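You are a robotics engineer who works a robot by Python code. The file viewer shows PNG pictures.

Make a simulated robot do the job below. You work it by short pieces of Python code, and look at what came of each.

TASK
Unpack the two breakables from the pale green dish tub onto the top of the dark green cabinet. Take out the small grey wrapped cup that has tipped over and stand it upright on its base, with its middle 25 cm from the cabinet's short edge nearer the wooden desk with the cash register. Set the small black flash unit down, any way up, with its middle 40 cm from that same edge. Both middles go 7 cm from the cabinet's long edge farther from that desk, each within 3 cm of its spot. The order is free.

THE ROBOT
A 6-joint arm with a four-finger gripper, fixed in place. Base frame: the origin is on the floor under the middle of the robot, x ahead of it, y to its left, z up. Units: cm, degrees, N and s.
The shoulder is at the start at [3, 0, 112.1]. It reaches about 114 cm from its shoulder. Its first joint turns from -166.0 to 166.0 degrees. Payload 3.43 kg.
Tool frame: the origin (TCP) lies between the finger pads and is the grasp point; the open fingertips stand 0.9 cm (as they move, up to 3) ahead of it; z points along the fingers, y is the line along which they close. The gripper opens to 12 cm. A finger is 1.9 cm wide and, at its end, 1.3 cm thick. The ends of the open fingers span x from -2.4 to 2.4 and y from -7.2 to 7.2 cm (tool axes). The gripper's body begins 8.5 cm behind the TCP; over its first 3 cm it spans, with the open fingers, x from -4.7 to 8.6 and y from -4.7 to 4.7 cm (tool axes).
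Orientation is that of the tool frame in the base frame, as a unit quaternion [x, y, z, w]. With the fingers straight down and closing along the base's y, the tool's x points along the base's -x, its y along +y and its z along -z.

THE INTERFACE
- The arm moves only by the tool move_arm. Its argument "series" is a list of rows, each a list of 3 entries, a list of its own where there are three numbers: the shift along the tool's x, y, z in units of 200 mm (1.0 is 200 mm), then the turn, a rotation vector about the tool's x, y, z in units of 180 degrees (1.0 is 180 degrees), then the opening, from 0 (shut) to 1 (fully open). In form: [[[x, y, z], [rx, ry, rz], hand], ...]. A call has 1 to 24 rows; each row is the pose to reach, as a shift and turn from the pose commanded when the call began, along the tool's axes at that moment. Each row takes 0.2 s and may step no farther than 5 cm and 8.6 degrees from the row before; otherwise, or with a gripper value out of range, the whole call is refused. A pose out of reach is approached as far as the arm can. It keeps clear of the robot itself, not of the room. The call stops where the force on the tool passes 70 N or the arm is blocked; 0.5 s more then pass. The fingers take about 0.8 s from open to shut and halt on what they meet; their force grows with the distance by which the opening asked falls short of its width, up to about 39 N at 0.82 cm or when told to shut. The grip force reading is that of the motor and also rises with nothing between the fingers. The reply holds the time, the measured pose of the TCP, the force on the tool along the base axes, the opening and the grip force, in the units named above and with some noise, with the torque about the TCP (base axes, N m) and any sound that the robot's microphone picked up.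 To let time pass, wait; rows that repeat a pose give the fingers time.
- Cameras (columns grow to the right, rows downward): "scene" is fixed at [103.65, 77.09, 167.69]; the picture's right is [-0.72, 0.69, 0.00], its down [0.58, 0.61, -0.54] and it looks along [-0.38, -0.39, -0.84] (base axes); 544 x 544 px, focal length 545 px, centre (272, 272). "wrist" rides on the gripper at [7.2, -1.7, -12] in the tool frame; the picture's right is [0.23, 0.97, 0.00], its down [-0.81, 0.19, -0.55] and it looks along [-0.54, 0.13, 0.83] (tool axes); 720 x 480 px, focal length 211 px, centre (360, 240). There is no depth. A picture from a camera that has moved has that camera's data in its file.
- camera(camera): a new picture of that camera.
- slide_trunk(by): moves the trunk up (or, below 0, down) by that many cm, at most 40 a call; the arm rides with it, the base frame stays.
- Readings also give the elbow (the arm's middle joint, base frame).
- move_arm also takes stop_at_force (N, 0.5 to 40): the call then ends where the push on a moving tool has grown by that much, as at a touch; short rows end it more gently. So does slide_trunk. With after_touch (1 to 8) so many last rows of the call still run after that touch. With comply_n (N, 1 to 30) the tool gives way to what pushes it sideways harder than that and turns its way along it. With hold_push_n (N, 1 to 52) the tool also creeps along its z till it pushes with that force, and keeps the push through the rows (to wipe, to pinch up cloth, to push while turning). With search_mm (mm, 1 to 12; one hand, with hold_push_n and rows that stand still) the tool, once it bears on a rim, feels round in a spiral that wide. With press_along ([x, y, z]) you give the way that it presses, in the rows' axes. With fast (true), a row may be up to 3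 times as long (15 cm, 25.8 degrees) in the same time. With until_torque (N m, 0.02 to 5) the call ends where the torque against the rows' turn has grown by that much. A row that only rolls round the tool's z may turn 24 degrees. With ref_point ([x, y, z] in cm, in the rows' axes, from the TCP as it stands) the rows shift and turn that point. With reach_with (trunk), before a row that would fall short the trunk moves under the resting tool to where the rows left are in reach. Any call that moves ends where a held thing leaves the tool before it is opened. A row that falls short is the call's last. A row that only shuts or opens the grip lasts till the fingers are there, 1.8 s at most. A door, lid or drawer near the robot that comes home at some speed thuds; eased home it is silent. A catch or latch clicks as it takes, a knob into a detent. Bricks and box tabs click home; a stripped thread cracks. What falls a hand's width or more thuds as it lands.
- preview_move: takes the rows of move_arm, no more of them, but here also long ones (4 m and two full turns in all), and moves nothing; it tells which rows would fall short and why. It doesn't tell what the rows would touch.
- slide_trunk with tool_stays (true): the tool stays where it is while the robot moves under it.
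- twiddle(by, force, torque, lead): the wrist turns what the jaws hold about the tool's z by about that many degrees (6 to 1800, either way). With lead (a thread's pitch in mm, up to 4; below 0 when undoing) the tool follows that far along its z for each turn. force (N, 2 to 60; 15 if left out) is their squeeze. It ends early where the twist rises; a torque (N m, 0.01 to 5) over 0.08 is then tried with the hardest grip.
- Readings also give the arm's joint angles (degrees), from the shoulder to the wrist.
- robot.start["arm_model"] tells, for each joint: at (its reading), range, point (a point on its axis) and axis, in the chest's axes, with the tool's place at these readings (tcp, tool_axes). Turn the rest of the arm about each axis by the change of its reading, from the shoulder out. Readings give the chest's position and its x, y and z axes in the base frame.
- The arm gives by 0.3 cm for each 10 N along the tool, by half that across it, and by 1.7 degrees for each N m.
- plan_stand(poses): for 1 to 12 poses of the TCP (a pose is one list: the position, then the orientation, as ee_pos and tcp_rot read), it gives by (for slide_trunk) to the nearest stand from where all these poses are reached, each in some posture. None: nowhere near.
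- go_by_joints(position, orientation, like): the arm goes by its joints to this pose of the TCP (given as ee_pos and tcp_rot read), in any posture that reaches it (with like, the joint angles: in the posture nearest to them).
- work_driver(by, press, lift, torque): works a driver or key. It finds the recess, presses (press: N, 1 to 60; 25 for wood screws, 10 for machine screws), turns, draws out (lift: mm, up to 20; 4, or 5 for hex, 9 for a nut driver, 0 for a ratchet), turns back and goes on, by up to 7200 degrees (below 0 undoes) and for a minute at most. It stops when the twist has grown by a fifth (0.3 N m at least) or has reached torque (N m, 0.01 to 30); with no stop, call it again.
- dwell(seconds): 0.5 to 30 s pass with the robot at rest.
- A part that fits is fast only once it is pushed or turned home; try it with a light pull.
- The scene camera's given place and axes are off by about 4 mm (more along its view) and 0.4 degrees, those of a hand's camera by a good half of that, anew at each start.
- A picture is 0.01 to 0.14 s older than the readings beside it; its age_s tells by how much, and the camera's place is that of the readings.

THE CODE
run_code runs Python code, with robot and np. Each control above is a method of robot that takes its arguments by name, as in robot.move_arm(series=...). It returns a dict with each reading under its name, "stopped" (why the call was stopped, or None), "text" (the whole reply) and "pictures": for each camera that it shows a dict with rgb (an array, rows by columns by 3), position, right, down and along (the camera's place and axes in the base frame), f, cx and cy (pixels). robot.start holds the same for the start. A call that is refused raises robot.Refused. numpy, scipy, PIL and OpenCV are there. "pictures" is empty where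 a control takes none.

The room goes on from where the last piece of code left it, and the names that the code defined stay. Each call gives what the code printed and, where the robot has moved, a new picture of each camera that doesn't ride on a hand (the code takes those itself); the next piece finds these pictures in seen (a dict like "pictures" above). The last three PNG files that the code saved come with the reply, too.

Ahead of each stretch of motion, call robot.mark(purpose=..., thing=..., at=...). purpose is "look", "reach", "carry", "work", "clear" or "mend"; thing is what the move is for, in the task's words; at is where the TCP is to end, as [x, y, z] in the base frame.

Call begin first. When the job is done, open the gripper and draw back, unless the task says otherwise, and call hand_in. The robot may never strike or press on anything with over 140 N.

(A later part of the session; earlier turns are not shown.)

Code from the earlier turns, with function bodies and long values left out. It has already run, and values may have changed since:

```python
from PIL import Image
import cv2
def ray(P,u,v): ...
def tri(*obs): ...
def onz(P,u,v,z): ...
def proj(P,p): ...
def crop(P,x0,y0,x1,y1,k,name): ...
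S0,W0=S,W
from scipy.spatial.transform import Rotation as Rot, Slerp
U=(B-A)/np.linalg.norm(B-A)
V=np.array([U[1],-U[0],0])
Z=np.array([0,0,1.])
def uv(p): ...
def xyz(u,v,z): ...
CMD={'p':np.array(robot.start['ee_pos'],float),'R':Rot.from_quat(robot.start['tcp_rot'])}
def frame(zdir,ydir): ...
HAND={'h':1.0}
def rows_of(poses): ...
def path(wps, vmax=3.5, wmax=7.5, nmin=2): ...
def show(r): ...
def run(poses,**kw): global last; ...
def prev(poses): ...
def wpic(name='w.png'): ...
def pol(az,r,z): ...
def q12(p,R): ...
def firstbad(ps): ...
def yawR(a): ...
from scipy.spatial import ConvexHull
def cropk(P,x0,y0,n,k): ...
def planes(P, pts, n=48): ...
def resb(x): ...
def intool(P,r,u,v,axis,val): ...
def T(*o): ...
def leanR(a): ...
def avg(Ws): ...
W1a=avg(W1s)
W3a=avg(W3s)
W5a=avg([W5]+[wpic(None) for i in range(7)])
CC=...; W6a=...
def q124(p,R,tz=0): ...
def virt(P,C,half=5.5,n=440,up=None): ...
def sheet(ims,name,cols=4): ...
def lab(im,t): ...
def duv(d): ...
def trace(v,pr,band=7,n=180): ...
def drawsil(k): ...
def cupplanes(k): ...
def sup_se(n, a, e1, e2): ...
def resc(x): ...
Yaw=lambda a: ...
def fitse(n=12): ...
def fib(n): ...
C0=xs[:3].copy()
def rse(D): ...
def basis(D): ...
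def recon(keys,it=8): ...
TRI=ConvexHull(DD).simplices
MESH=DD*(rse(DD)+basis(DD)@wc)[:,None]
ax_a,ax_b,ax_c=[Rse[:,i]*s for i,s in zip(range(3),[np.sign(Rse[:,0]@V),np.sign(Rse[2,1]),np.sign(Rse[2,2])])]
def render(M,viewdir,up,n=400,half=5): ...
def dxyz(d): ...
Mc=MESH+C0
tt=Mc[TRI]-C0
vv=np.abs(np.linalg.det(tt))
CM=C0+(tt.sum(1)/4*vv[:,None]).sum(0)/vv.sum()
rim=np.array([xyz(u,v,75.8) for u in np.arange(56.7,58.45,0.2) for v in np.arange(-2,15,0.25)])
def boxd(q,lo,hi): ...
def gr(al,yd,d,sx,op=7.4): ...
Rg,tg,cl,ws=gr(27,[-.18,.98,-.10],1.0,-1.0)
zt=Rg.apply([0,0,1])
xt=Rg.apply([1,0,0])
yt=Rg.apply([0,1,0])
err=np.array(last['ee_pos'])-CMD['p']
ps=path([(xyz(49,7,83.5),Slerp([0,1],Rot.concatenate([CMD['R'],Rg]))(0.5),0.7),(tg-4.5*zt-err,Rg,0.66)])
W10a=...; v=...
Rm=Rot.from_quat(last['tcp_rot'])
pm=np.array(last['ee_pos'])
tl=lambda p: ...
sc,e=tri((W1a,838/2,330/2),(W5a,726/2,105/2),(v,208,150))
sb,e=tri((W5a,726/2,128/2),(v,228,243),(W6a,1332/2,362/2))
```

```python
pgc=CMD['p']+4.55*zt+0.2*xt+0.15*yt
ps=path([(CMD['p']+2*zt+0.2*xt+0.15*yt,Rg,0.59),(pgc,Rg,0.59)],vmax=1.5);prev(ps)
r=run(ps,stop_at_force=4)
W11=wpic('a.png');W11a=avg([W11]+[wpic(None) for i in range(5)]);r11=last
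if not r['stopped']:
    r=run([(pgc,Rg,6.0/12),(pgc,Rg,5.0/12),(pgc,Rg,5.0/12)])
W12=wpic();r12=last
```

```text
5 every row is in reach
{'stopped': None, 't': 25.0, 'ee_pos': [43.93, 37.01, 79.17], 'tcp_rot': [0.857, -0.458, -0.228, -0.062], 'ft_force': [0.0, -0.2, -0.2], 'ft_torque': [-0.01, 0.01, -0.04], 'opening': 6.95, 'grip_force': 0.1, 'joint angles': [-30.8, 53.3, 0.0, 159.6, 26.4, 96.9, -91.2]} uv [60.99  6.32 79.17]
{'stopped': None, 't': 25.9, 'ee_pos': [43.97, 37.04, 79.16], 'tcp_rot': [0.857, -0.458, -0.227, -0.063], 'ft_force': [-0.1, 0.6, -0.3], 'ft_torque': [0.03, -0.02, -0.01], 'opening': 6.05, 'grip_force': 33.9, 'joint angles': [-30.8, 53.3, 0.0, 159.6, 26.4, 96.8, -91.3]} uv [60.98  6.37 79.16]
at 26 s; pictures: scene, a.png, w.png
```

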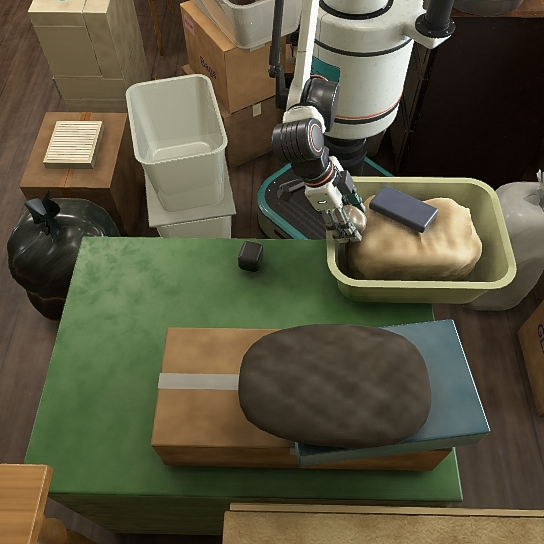

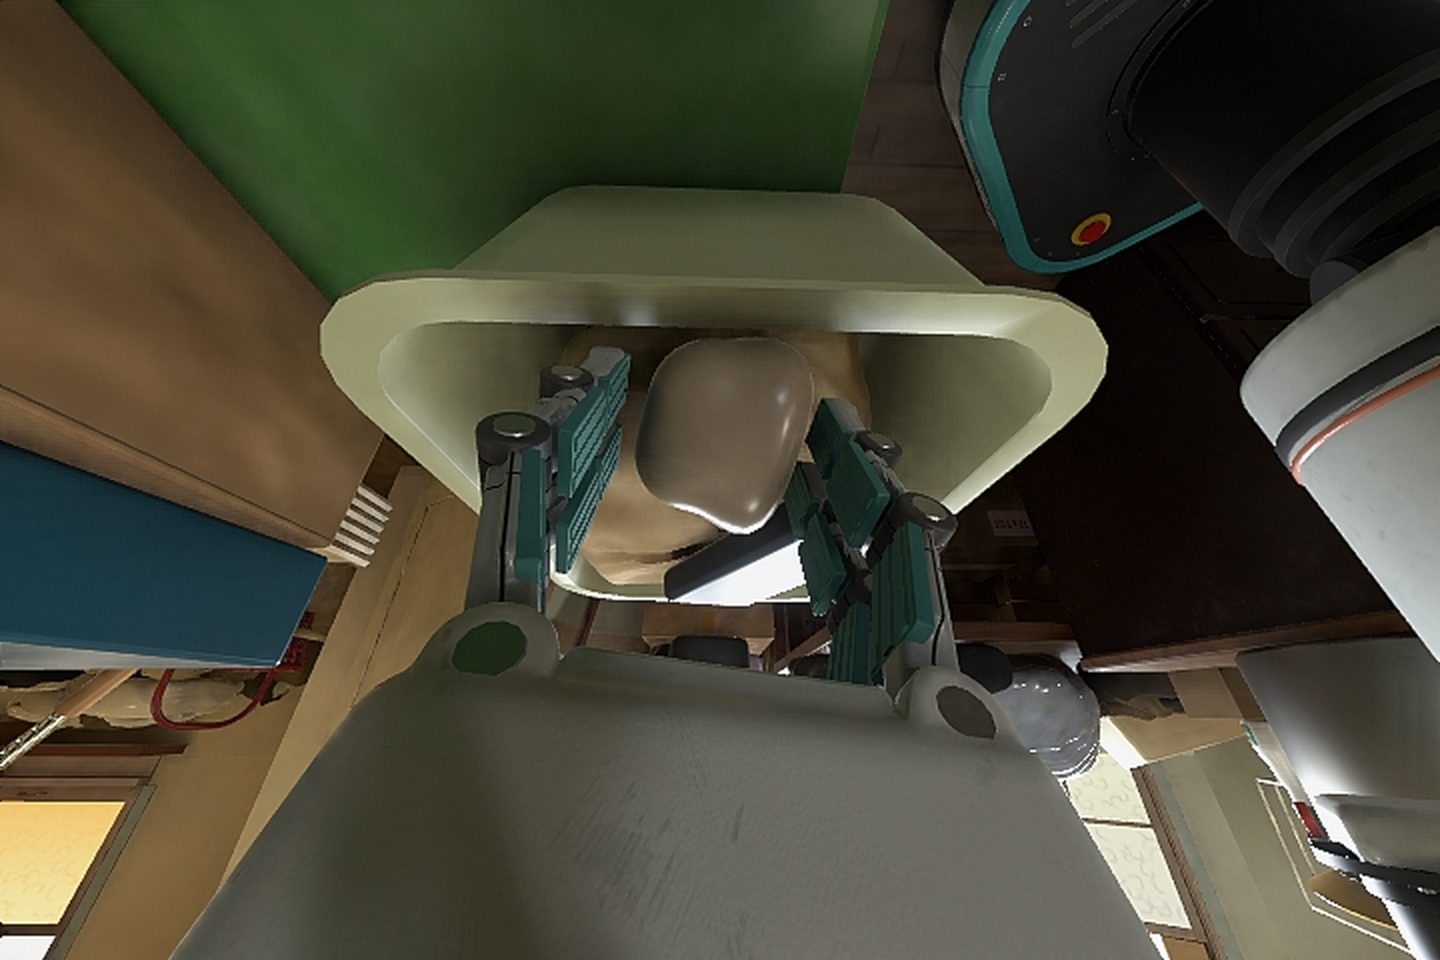

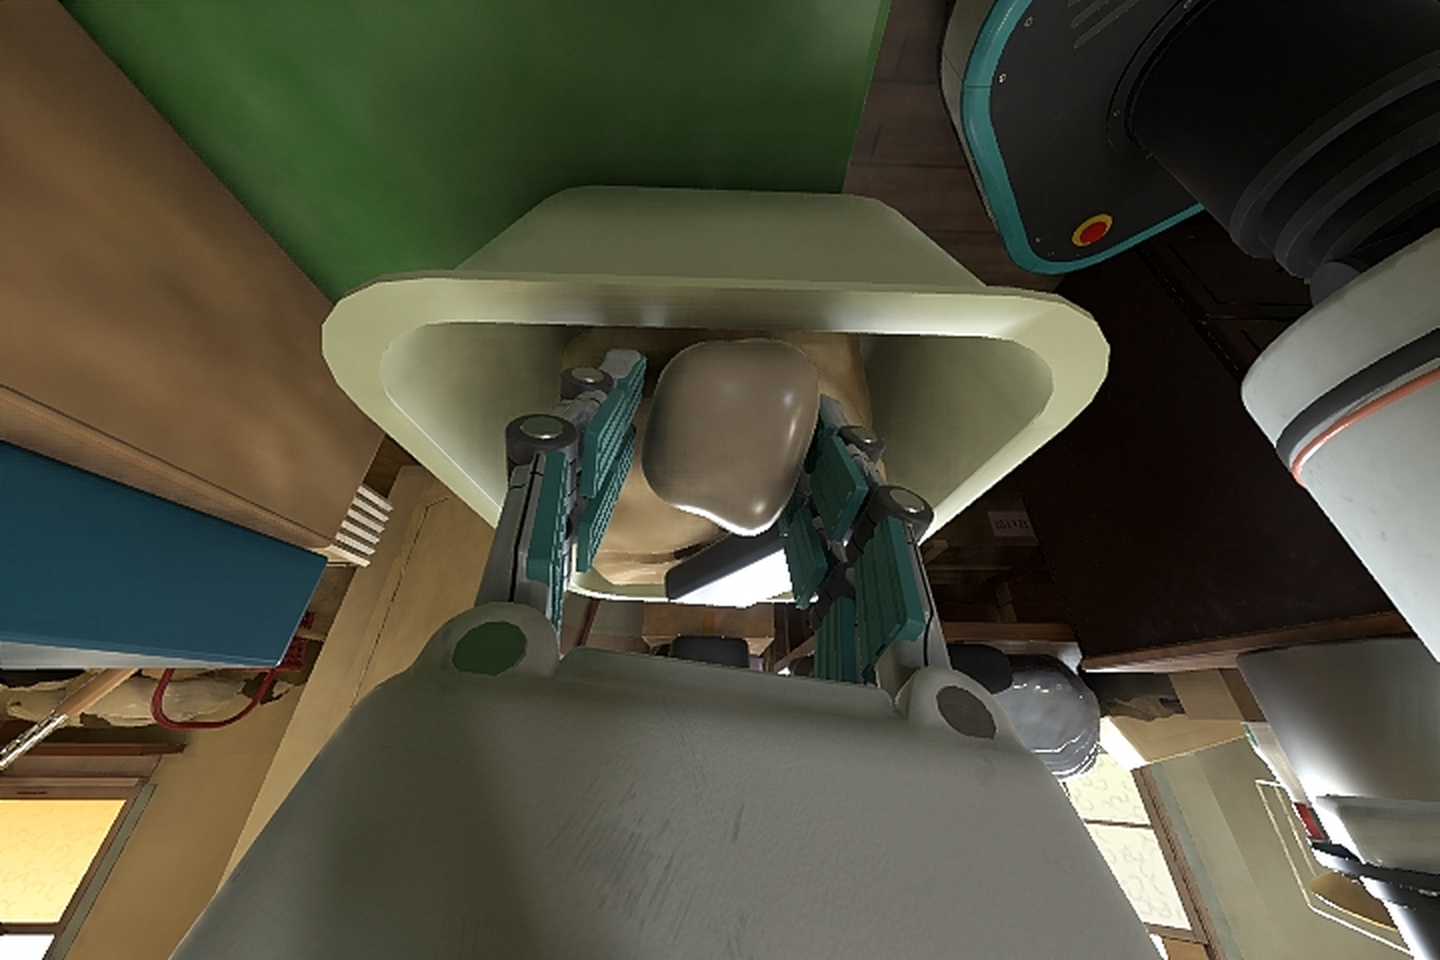

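```python
h=HAND['h']
Rm=Rot.from_quat(last['tcp_rot']);pm=np.array(last['ee_pos'])
cm_t=Rm.inv().apply(CM-pm)+[-0.15,0.2,0];cu=ax_c+0.06*ax_a;cu/=np.linalg.norm(cu);cu_t=Rm.inv().apply(cu);print(cm_t,cu_t)
axq=np.cross(cu,Z);Q=Rot.from_rotvec(axq/np.linalg.norm(axq)*np.arccos(cu[2]))
hb=-((Mc-CM)@cu).min();print('base depth',hb)
Rq=Q*Rg;pq=xyz(25,7,63.6+hb)-Rq.apply(cm_t);print(uv(pq),duv(Rq.apply([0,0,1])),duv(Rq.apply([0,1,0])))
sl=Slerp([0,1],Rot.concatenate([Rg,Rq]));p=CMD['p'].copy()
w1=[(p+[0,0,2.5],Rg,h),(p+[0,0,5.5]-2*U,sl(0.08),h)]
w2=[(xyz(50,6.8,84.5),sl(0.35),h),(xyz(32,7,76.5),sl(0.88),h),(pq+[0,0,1.8],Rq,h)]
prev(path(w1+w2)+[(pq-[0,0,1],Rq,h)])
robot.mark(purpose='carry',thing='small grey wrapped cup',at=pq.tolist())
run(path(w1,vmax=2.2));W13=wpic();r13=last
```

```text
[0.69 0.18 1.65] [ 0.41 -0.03 -0.91]
base depth 2.8394070540131278
[26.26  7.42 67.65] [-0.41 -0.06 -0.91] [ 0.21 -0.98 -0.03]
16 every row is in reach
{'stopped': None, 't': 27.3, 'ee_pos': [45.48, 35.47, 84.69], 'tcp_rot': [0.864, -0.462, -0.193, -0.05], 'ft_force': [-0.2, 0.1, -0.6], 'ft_torque': [0.02, 0.0, -0.01], 'opening': 6.05, 'grip_force': 34.5, 'joint angles': [-30.4, 45.1, 0.0, 152.9, 22.1, 96.3, -92.1]} uv [58.81  6.31 84.69]
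at 27 s; pictures: scene, w.png
```

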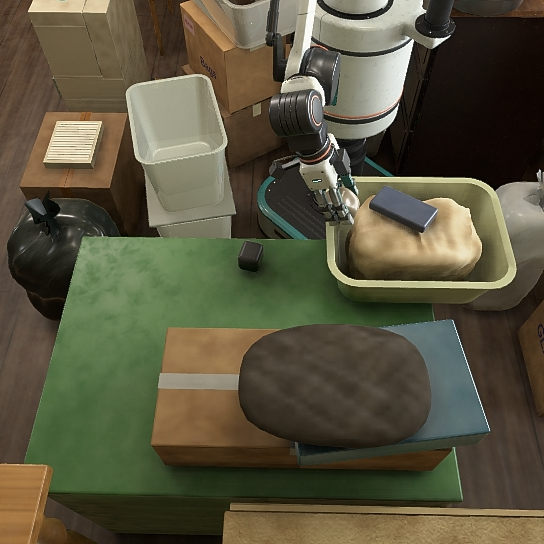

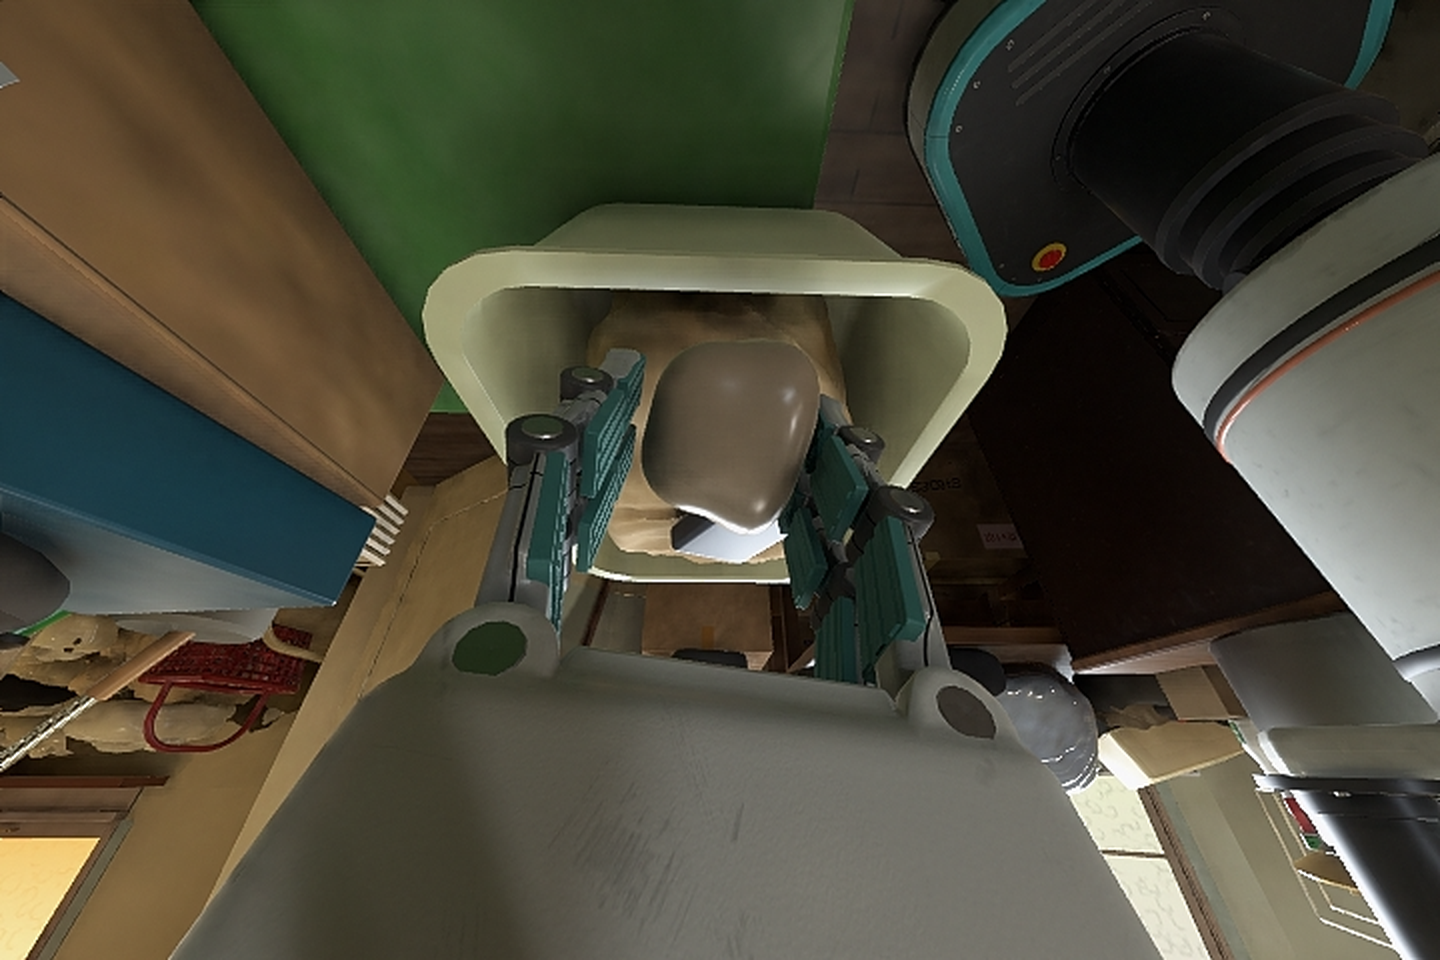

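```python
W13a=avg([W13]+[wpic(None) for i in range(5)]);S13=avg([robot.camera(camera='scene')['pictures']['scene'] for i in range(5)])
sheet([cropk(P,305,158,120,6) for P in(W11a,W12,W13a)]+[cropk(S13,305,165,72,10)],'a.png',2)
```

```text
at 27 s; pictures: a.png
```

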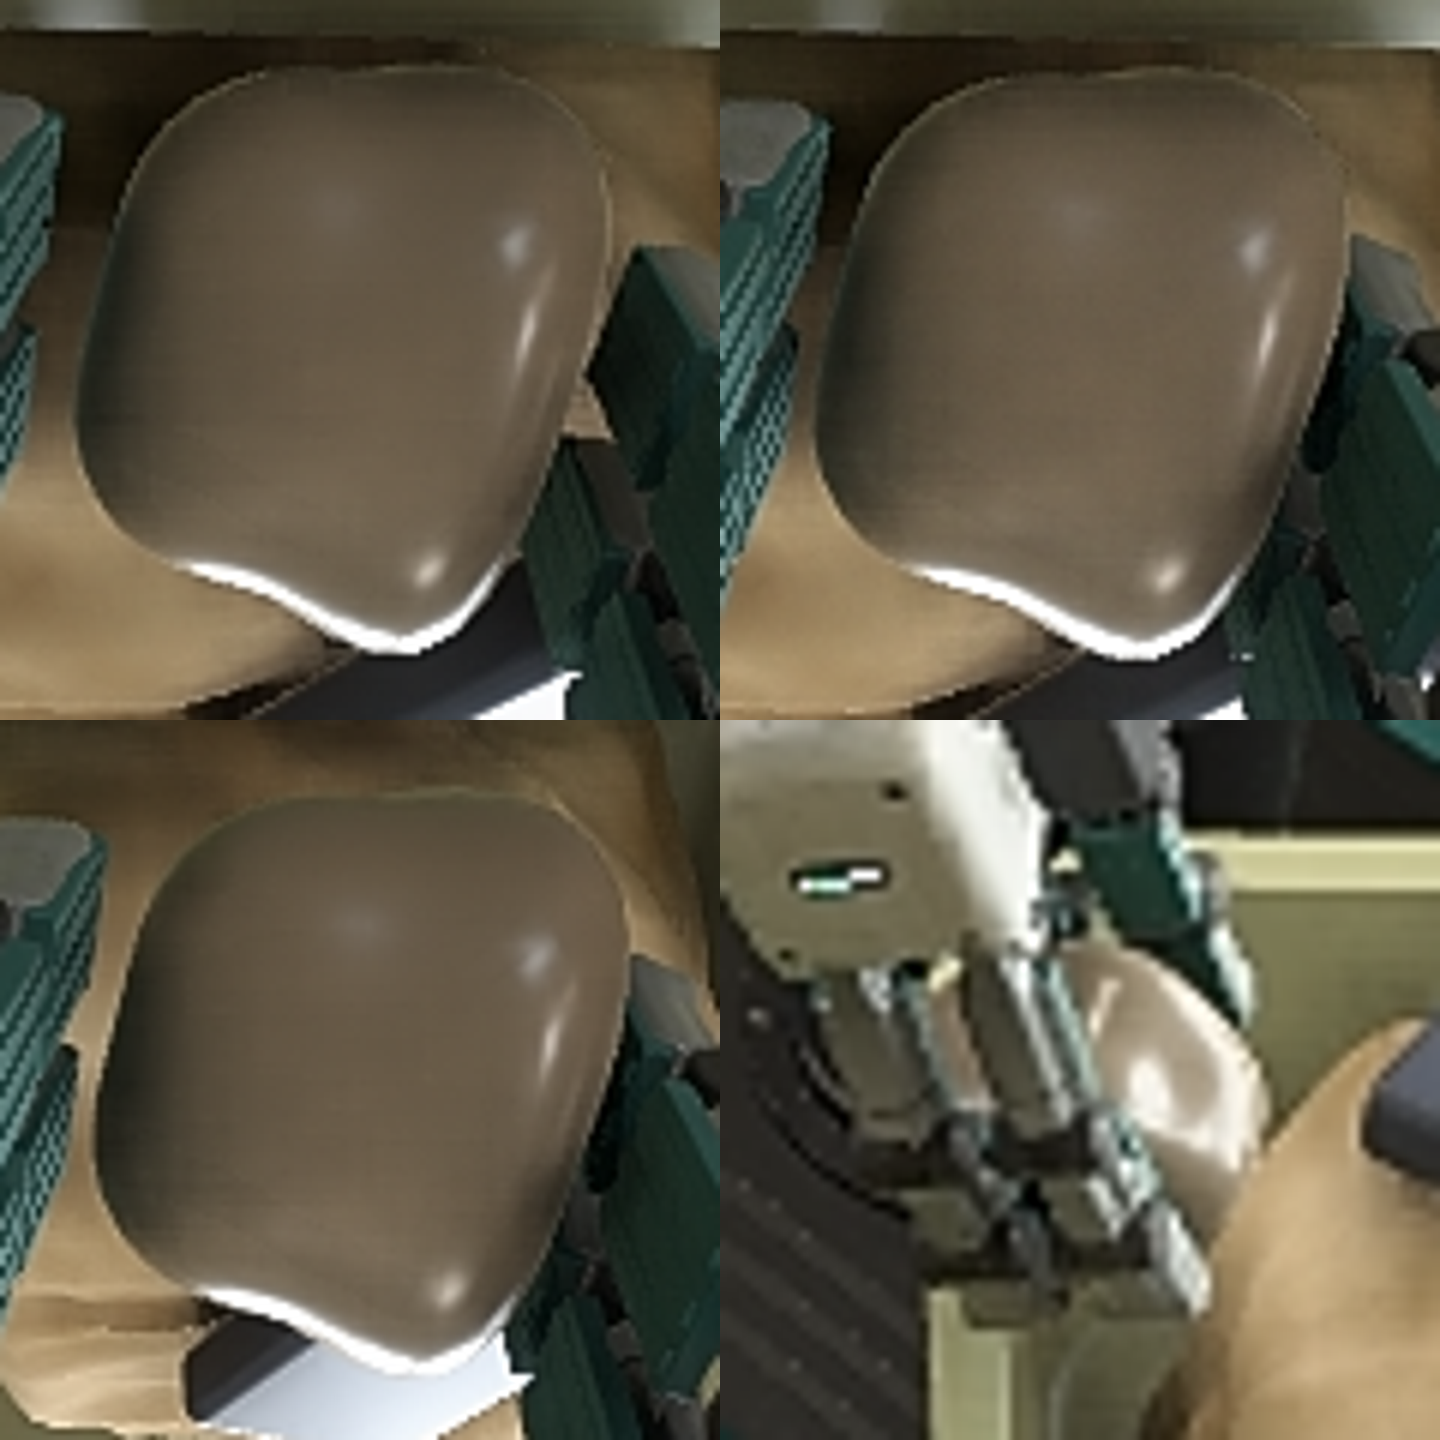

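```python
err=np.array(last['ee_pos'])-CMD['p'];print(err)
w2=[(xyz(50,6.8,84.5),sl(0.35),h),(xyz(32,7,76.5),sl(0.88),h),(pq+[0,0,1.6]-err,Rq,h)]
ps=path(w2);prev(ps)
if firstbad(ps) is None:
    run(ps);W14=wpic();r14=last
    S14=avg([robot.camera(camera='scene')['pictures']['scene'] for i in range(6)]);c=proj(S14,last['ee_pos']).astype(int)
    sheet([cropk(W14,305,158,120,6),cropk(S14,c[0]-40,c[1]-32,72,10)],'a.png',2)
```

```text
[-0.03 -0.18  0.13]
13 every row is in reach
{'stopped': None, 't': 30.4, 'ee_pos': [69.26, 13.45, 69.17], 'tcp_rot': [0.858, -0.466, 0.198, 0.085], 'ft_force': [0.8, -0.4, -0.1], 'ft_torque': [0.0, -0.04, -0.03], 'opening': 6.05, 'grip_force': 34.3, 'joint angles': [-19.7, 68.8, 0.0, 157.8, -23.7, 82.1, -101.5]} uv [26.41  7.31 69.17]
at 30 s; pictures: scene, w.png, a.png
```

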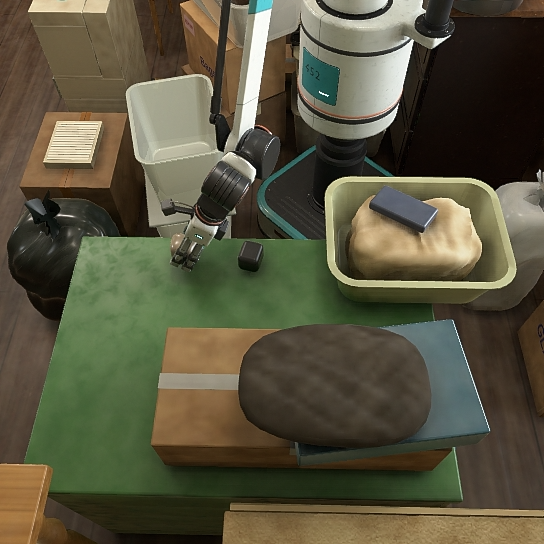

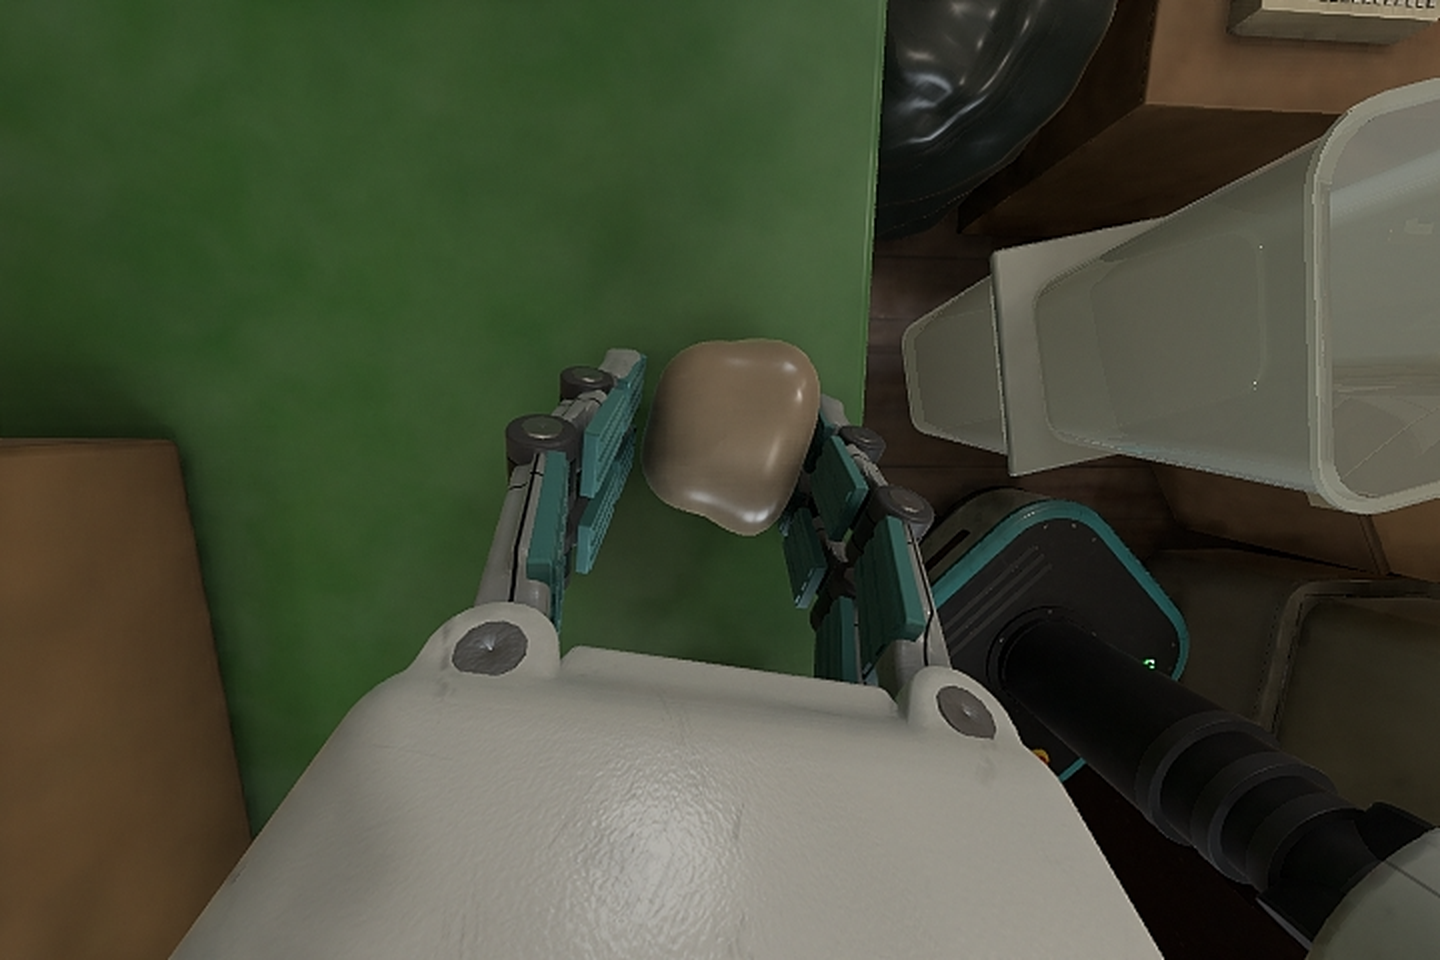

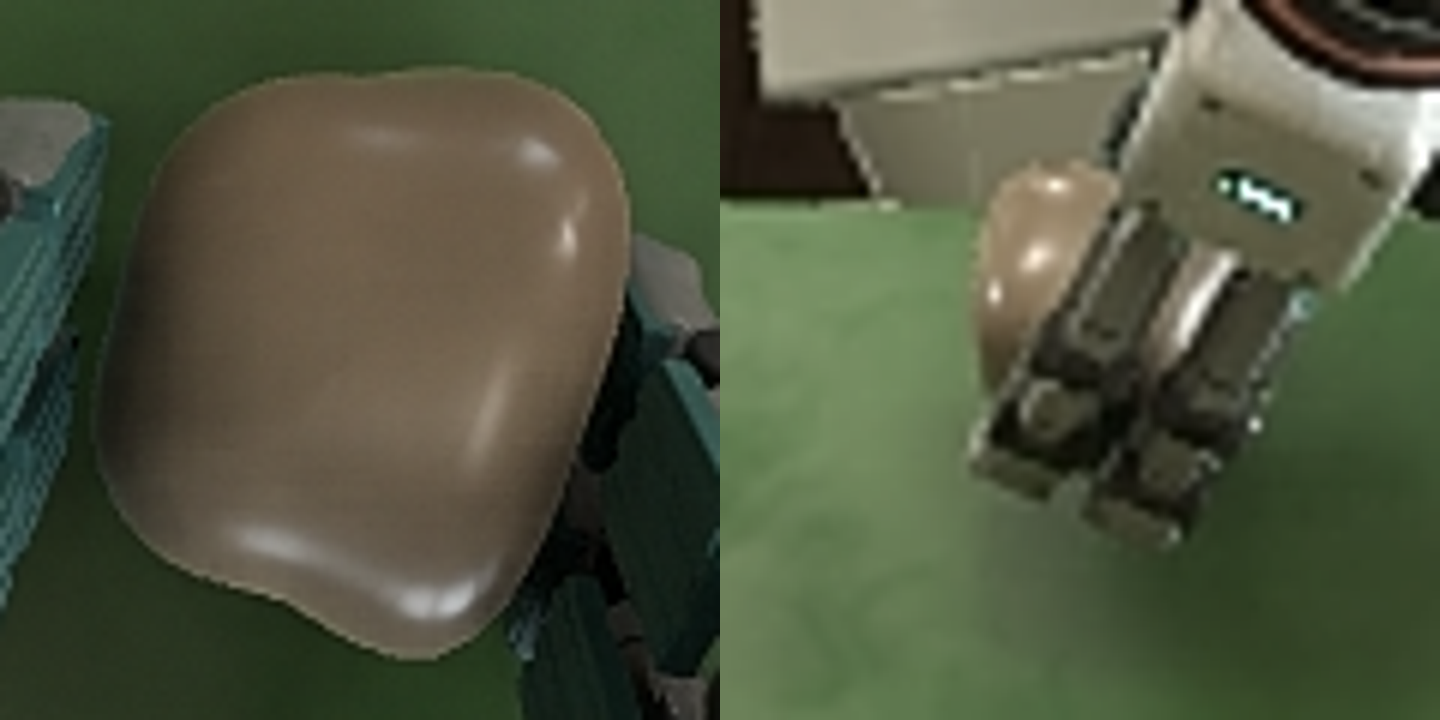

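```python
p=CMD['p'].copy()
r=run([(p+[0,0,-d],Rq,h) for d in np.r_[0.45,0.85,np.arange(1.1,2.6,0.2)]],stop_at_force=3.5)
W15=wpic();r15=last
S15=avg([robot.camera(camera='scene')['pictures']['scene'] for i in range(6)])
sheet([cropk(W15,305,158,120,6),cropk(S15,c[0]-40,c[1]-32,72,10)],'a.png',2)
```

```text
{'stopped': "stopped in row 10: the force on the tool changed by as much as was asked; the commanded pose now lies on the row's line, as far along as the tool got", 't': 33.1, 'ee_pos': [69.45, 13.49, 66.81], 'tcp_rot': [0.858, -0.467, 0.198, 0.085], 'ft_force': [1.1, -0.3, -0.1], 'ft_torque': [0.02, 0.0, -0.05], 'opening': 6.05, 'grip_force': 33.7, 'joint angles': [-19.7, 71.9, 0.0, 158.7, -23.7, 82.2, -101.5]} uv [26.3   7.47 66.81]
at 33 s; pictures: scene, w.png, a.png
```

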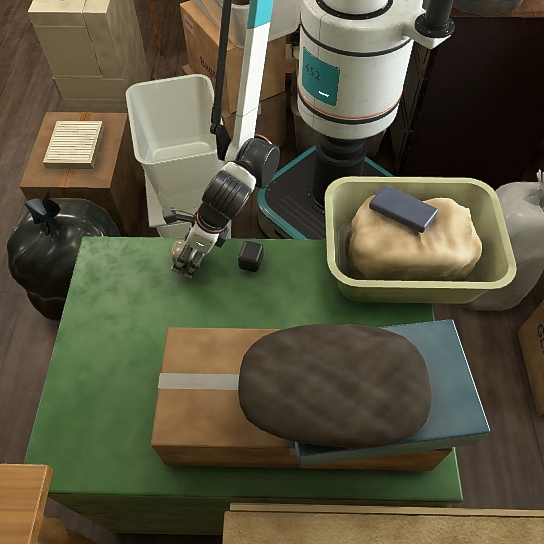

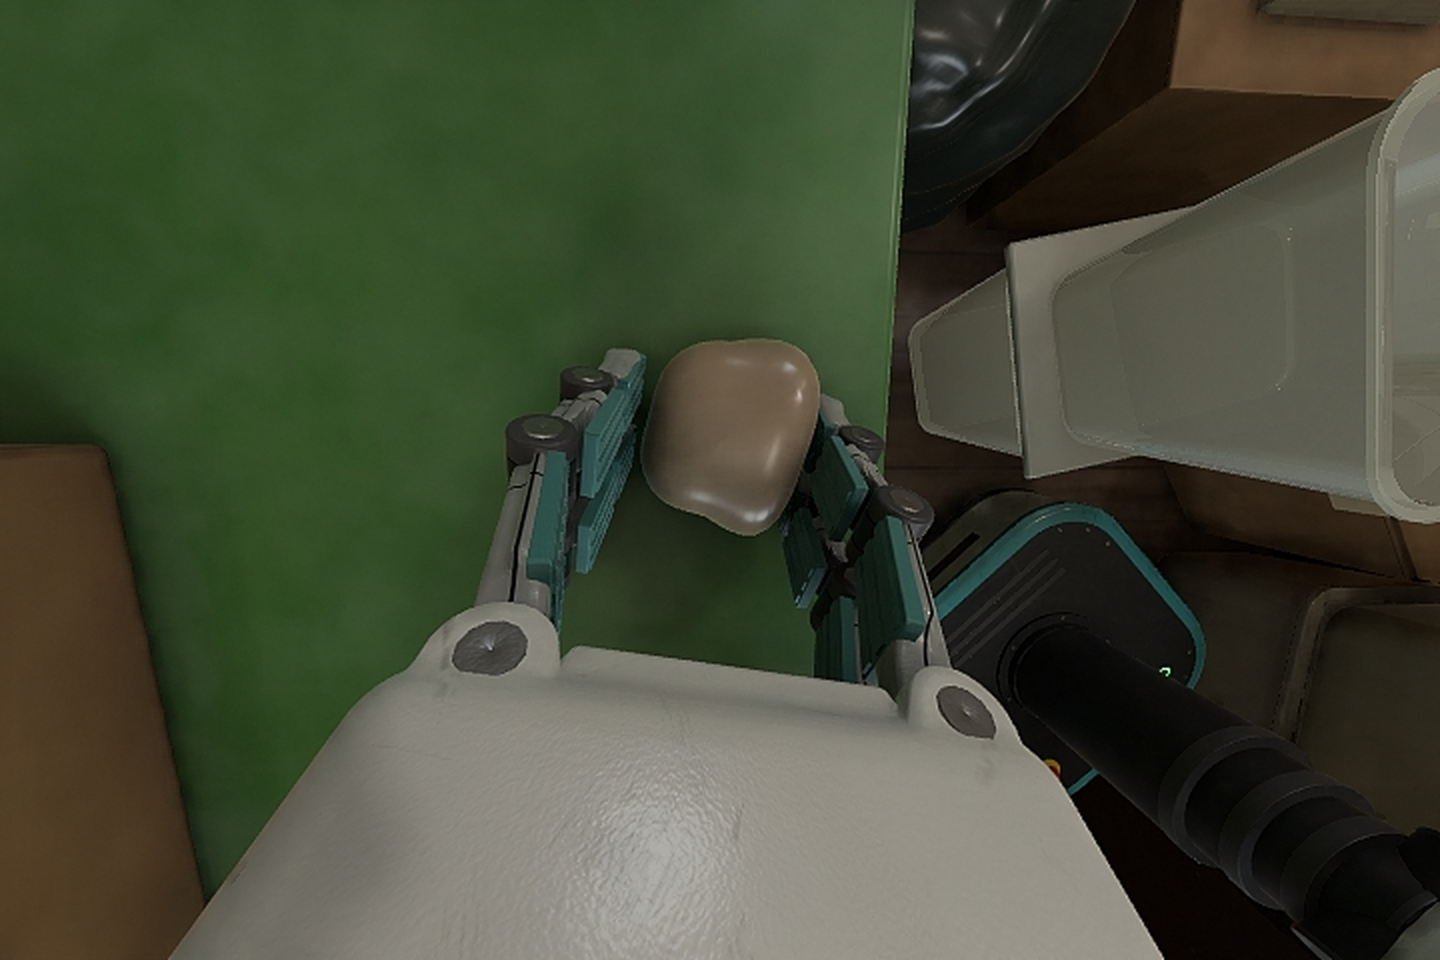

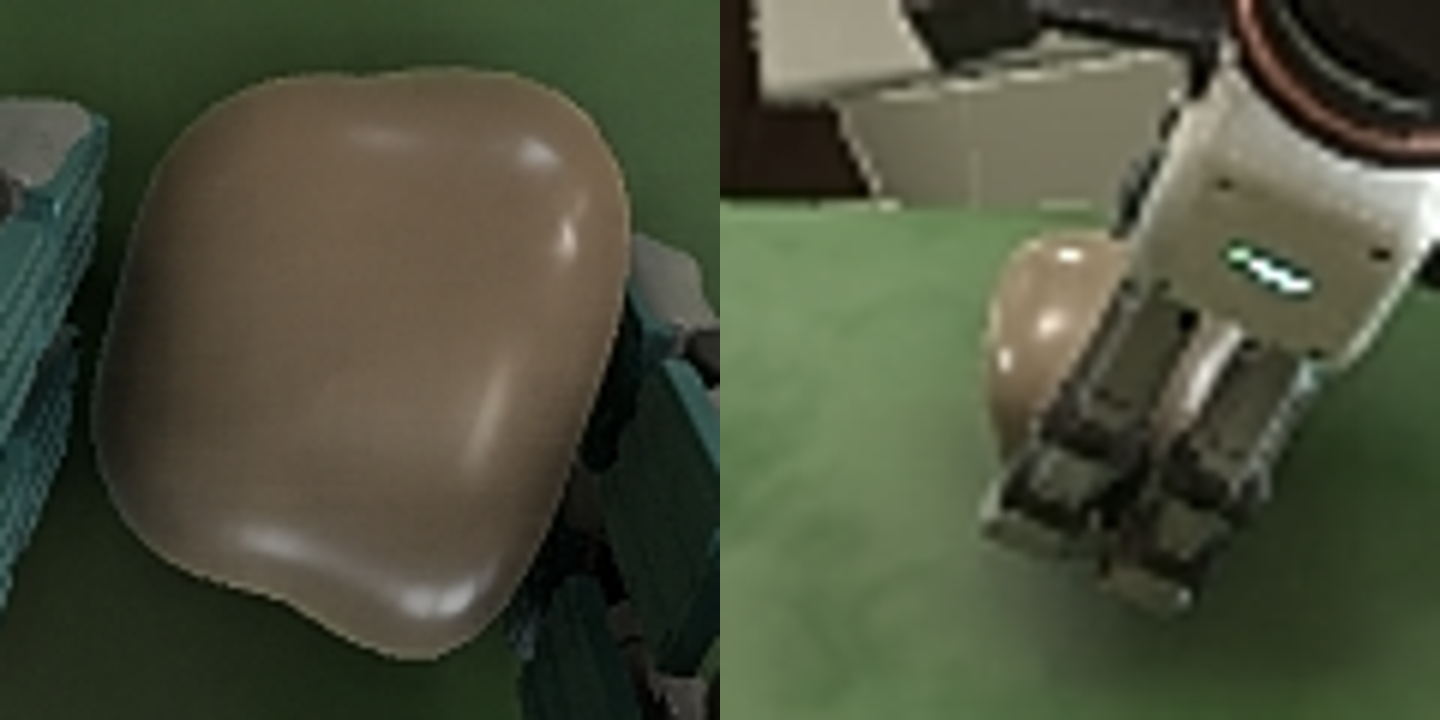

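```python
CMD['R']=Rq;p=CMD['p'].copy()
robot.mark(purpose='clear',thing='small grey wrapped cup',at=xyz(29,3,84).tolist())
r=run([(p,Rq,6.5/12),(p,Rq,7.3/12),(p,Rq,9.0/12)])
W16=wpic();r16=last;W16a=avg([W16]+[wpic(None) for i in range(5)])
S16=avg([robot.camera(camera='scene')['pictures']['scene'] for i in range(6)])
sheet([cropk(W16a,305,158,120,6),cropk(S16,c[0]-40,c[1]-32,72,10)],'a.png',2)
```

```text
{'stopped': None, 't': 34.5, 'ee_pos': [69.46, 13.48, 66.85], 'tcp_rot': [0.858, -0.466, 0.196, 0.087], 'ft_force': [-0.2, 0.6, -1.0], 'ft_torque': [0.01, -0.04, 0.05], 'opening': 8.94, 'grip_force': 0.1, 'joint angles': [-19.7, 71.9, 0.0, 158.6, -23.8, 82.4, -101.6]} uv [26.29  7.47 66.85]
at 35 s; pictures: scene, w.png, a.png
```

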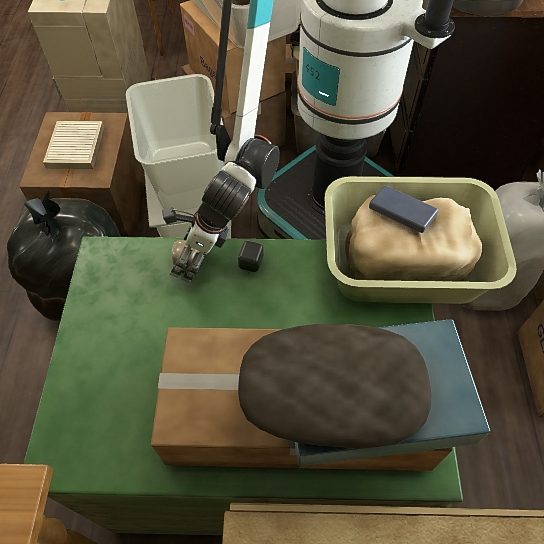

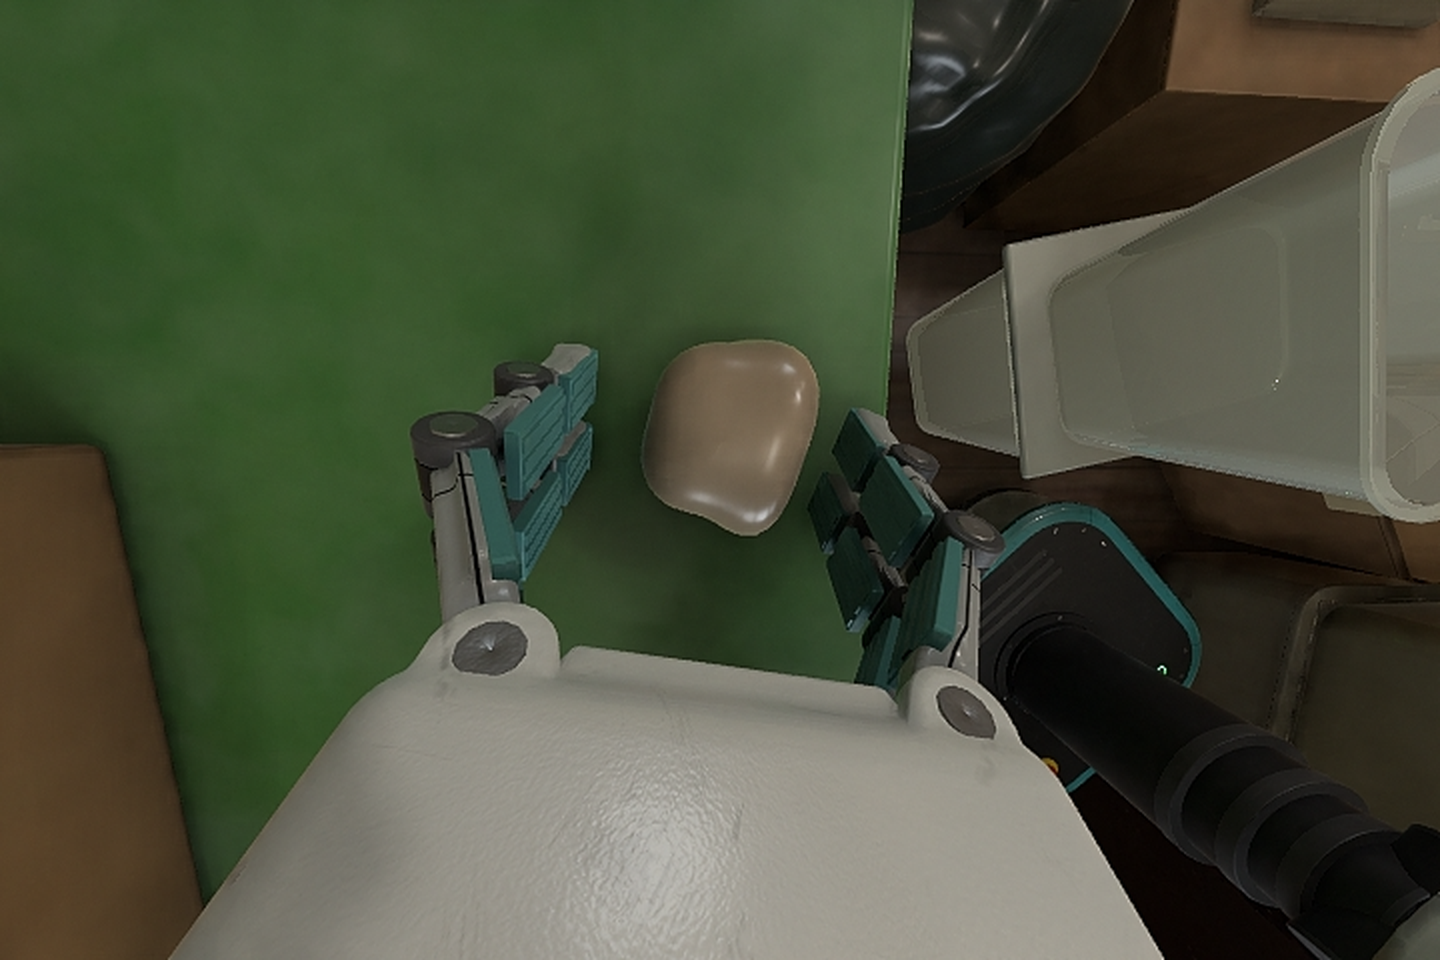

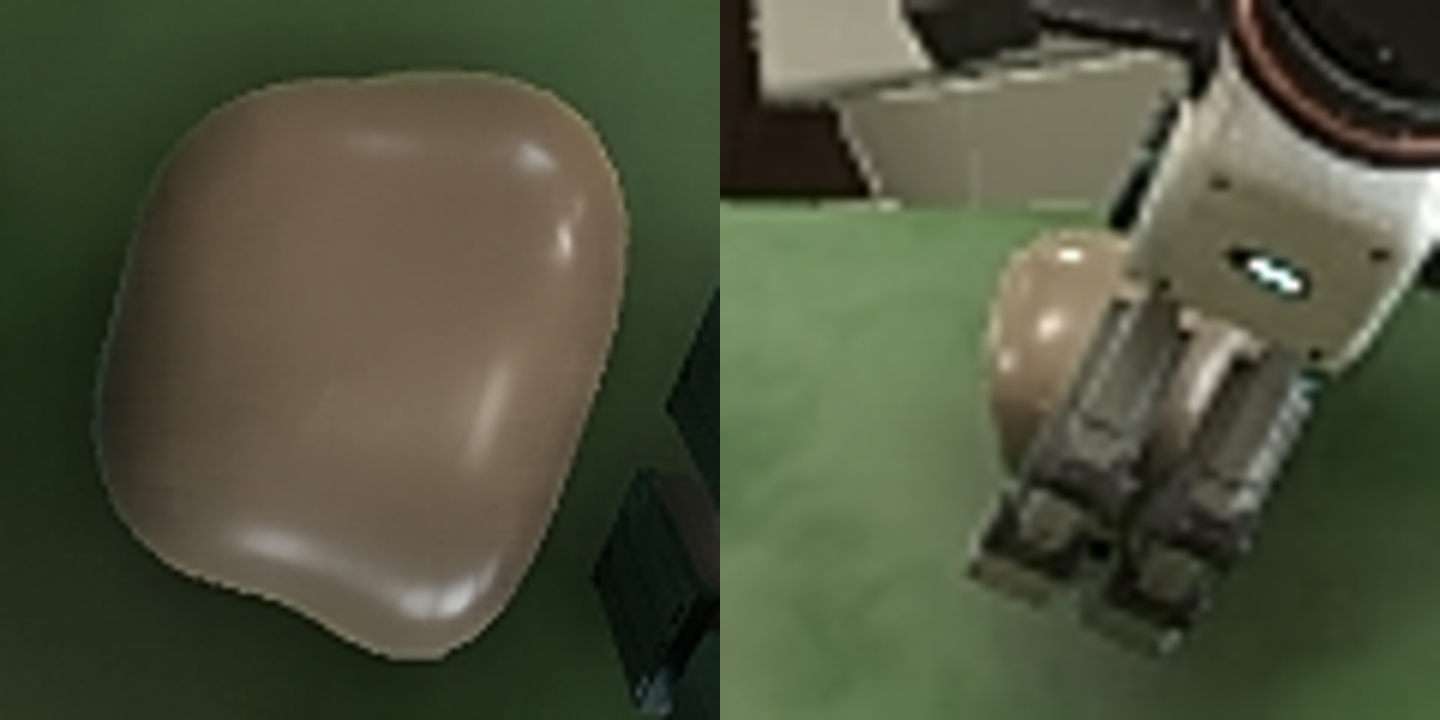

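```python
zq=Rq.apply([0,0,1])
ps=path([(p-6*zq,Rq,0.9),(xyz(33,6,85),Rq,1.0)]);prev(ps)
robot.mark(purpose='clear',thing='small grey wrapped cup',at=xyz(33,6,85).tolist())
run(ps);W17=wpic();W17a=avg([W17]+[wpic(None) for i in range(5)])
S17=avg([robot.camera(camera='scene')['pictures']['scene'] for i in range(8)])
cq=xyz(25,7,66);cw=proj(W17a,cq).astype(int);cs=proj(S17,cq).astype(int);print(proj(W17a,cq),proj(S17,cq),proj(S17,xyz(40,7,65.4)))
dif=np.clip(np.abs(S17['rgb'].astype(int)-S0['rgb'])*3,0,255).astype(np.uint8)
sheet([cropk(W17a,cw[0]-36,cw[1]-36,72,10),cropk(S17,cs[0]-30,cs[1]-30,60,12),cv2.resize(dif,(720,720)),cropk(S17,60,140,240,3)],'a.png',2)
```

```text
8 every row is in reach
{'stopped': None, 't': 36.6, 'ee_pos': [63.52, 17.2, 84.96], 'tcp_rot': [0.858, -0.467, 0.196, 0.085], 'ft_force': [0.4, 0.3, 0.2], 'ft_torque': [0.03, 0.01, 0.01], 'opening': 11.92, 'grip_force': 0.1, 'joint angles': [-24.8, 46.8, 0.0, 150.0, -24.1, 84.4, -96.8]} uv [33.13  5.95 84.96]
[344.67 163.59] [181.59 256.1 ] [247.84 258.43]
at 37 s; pictures: scene, w.png, a.png
```

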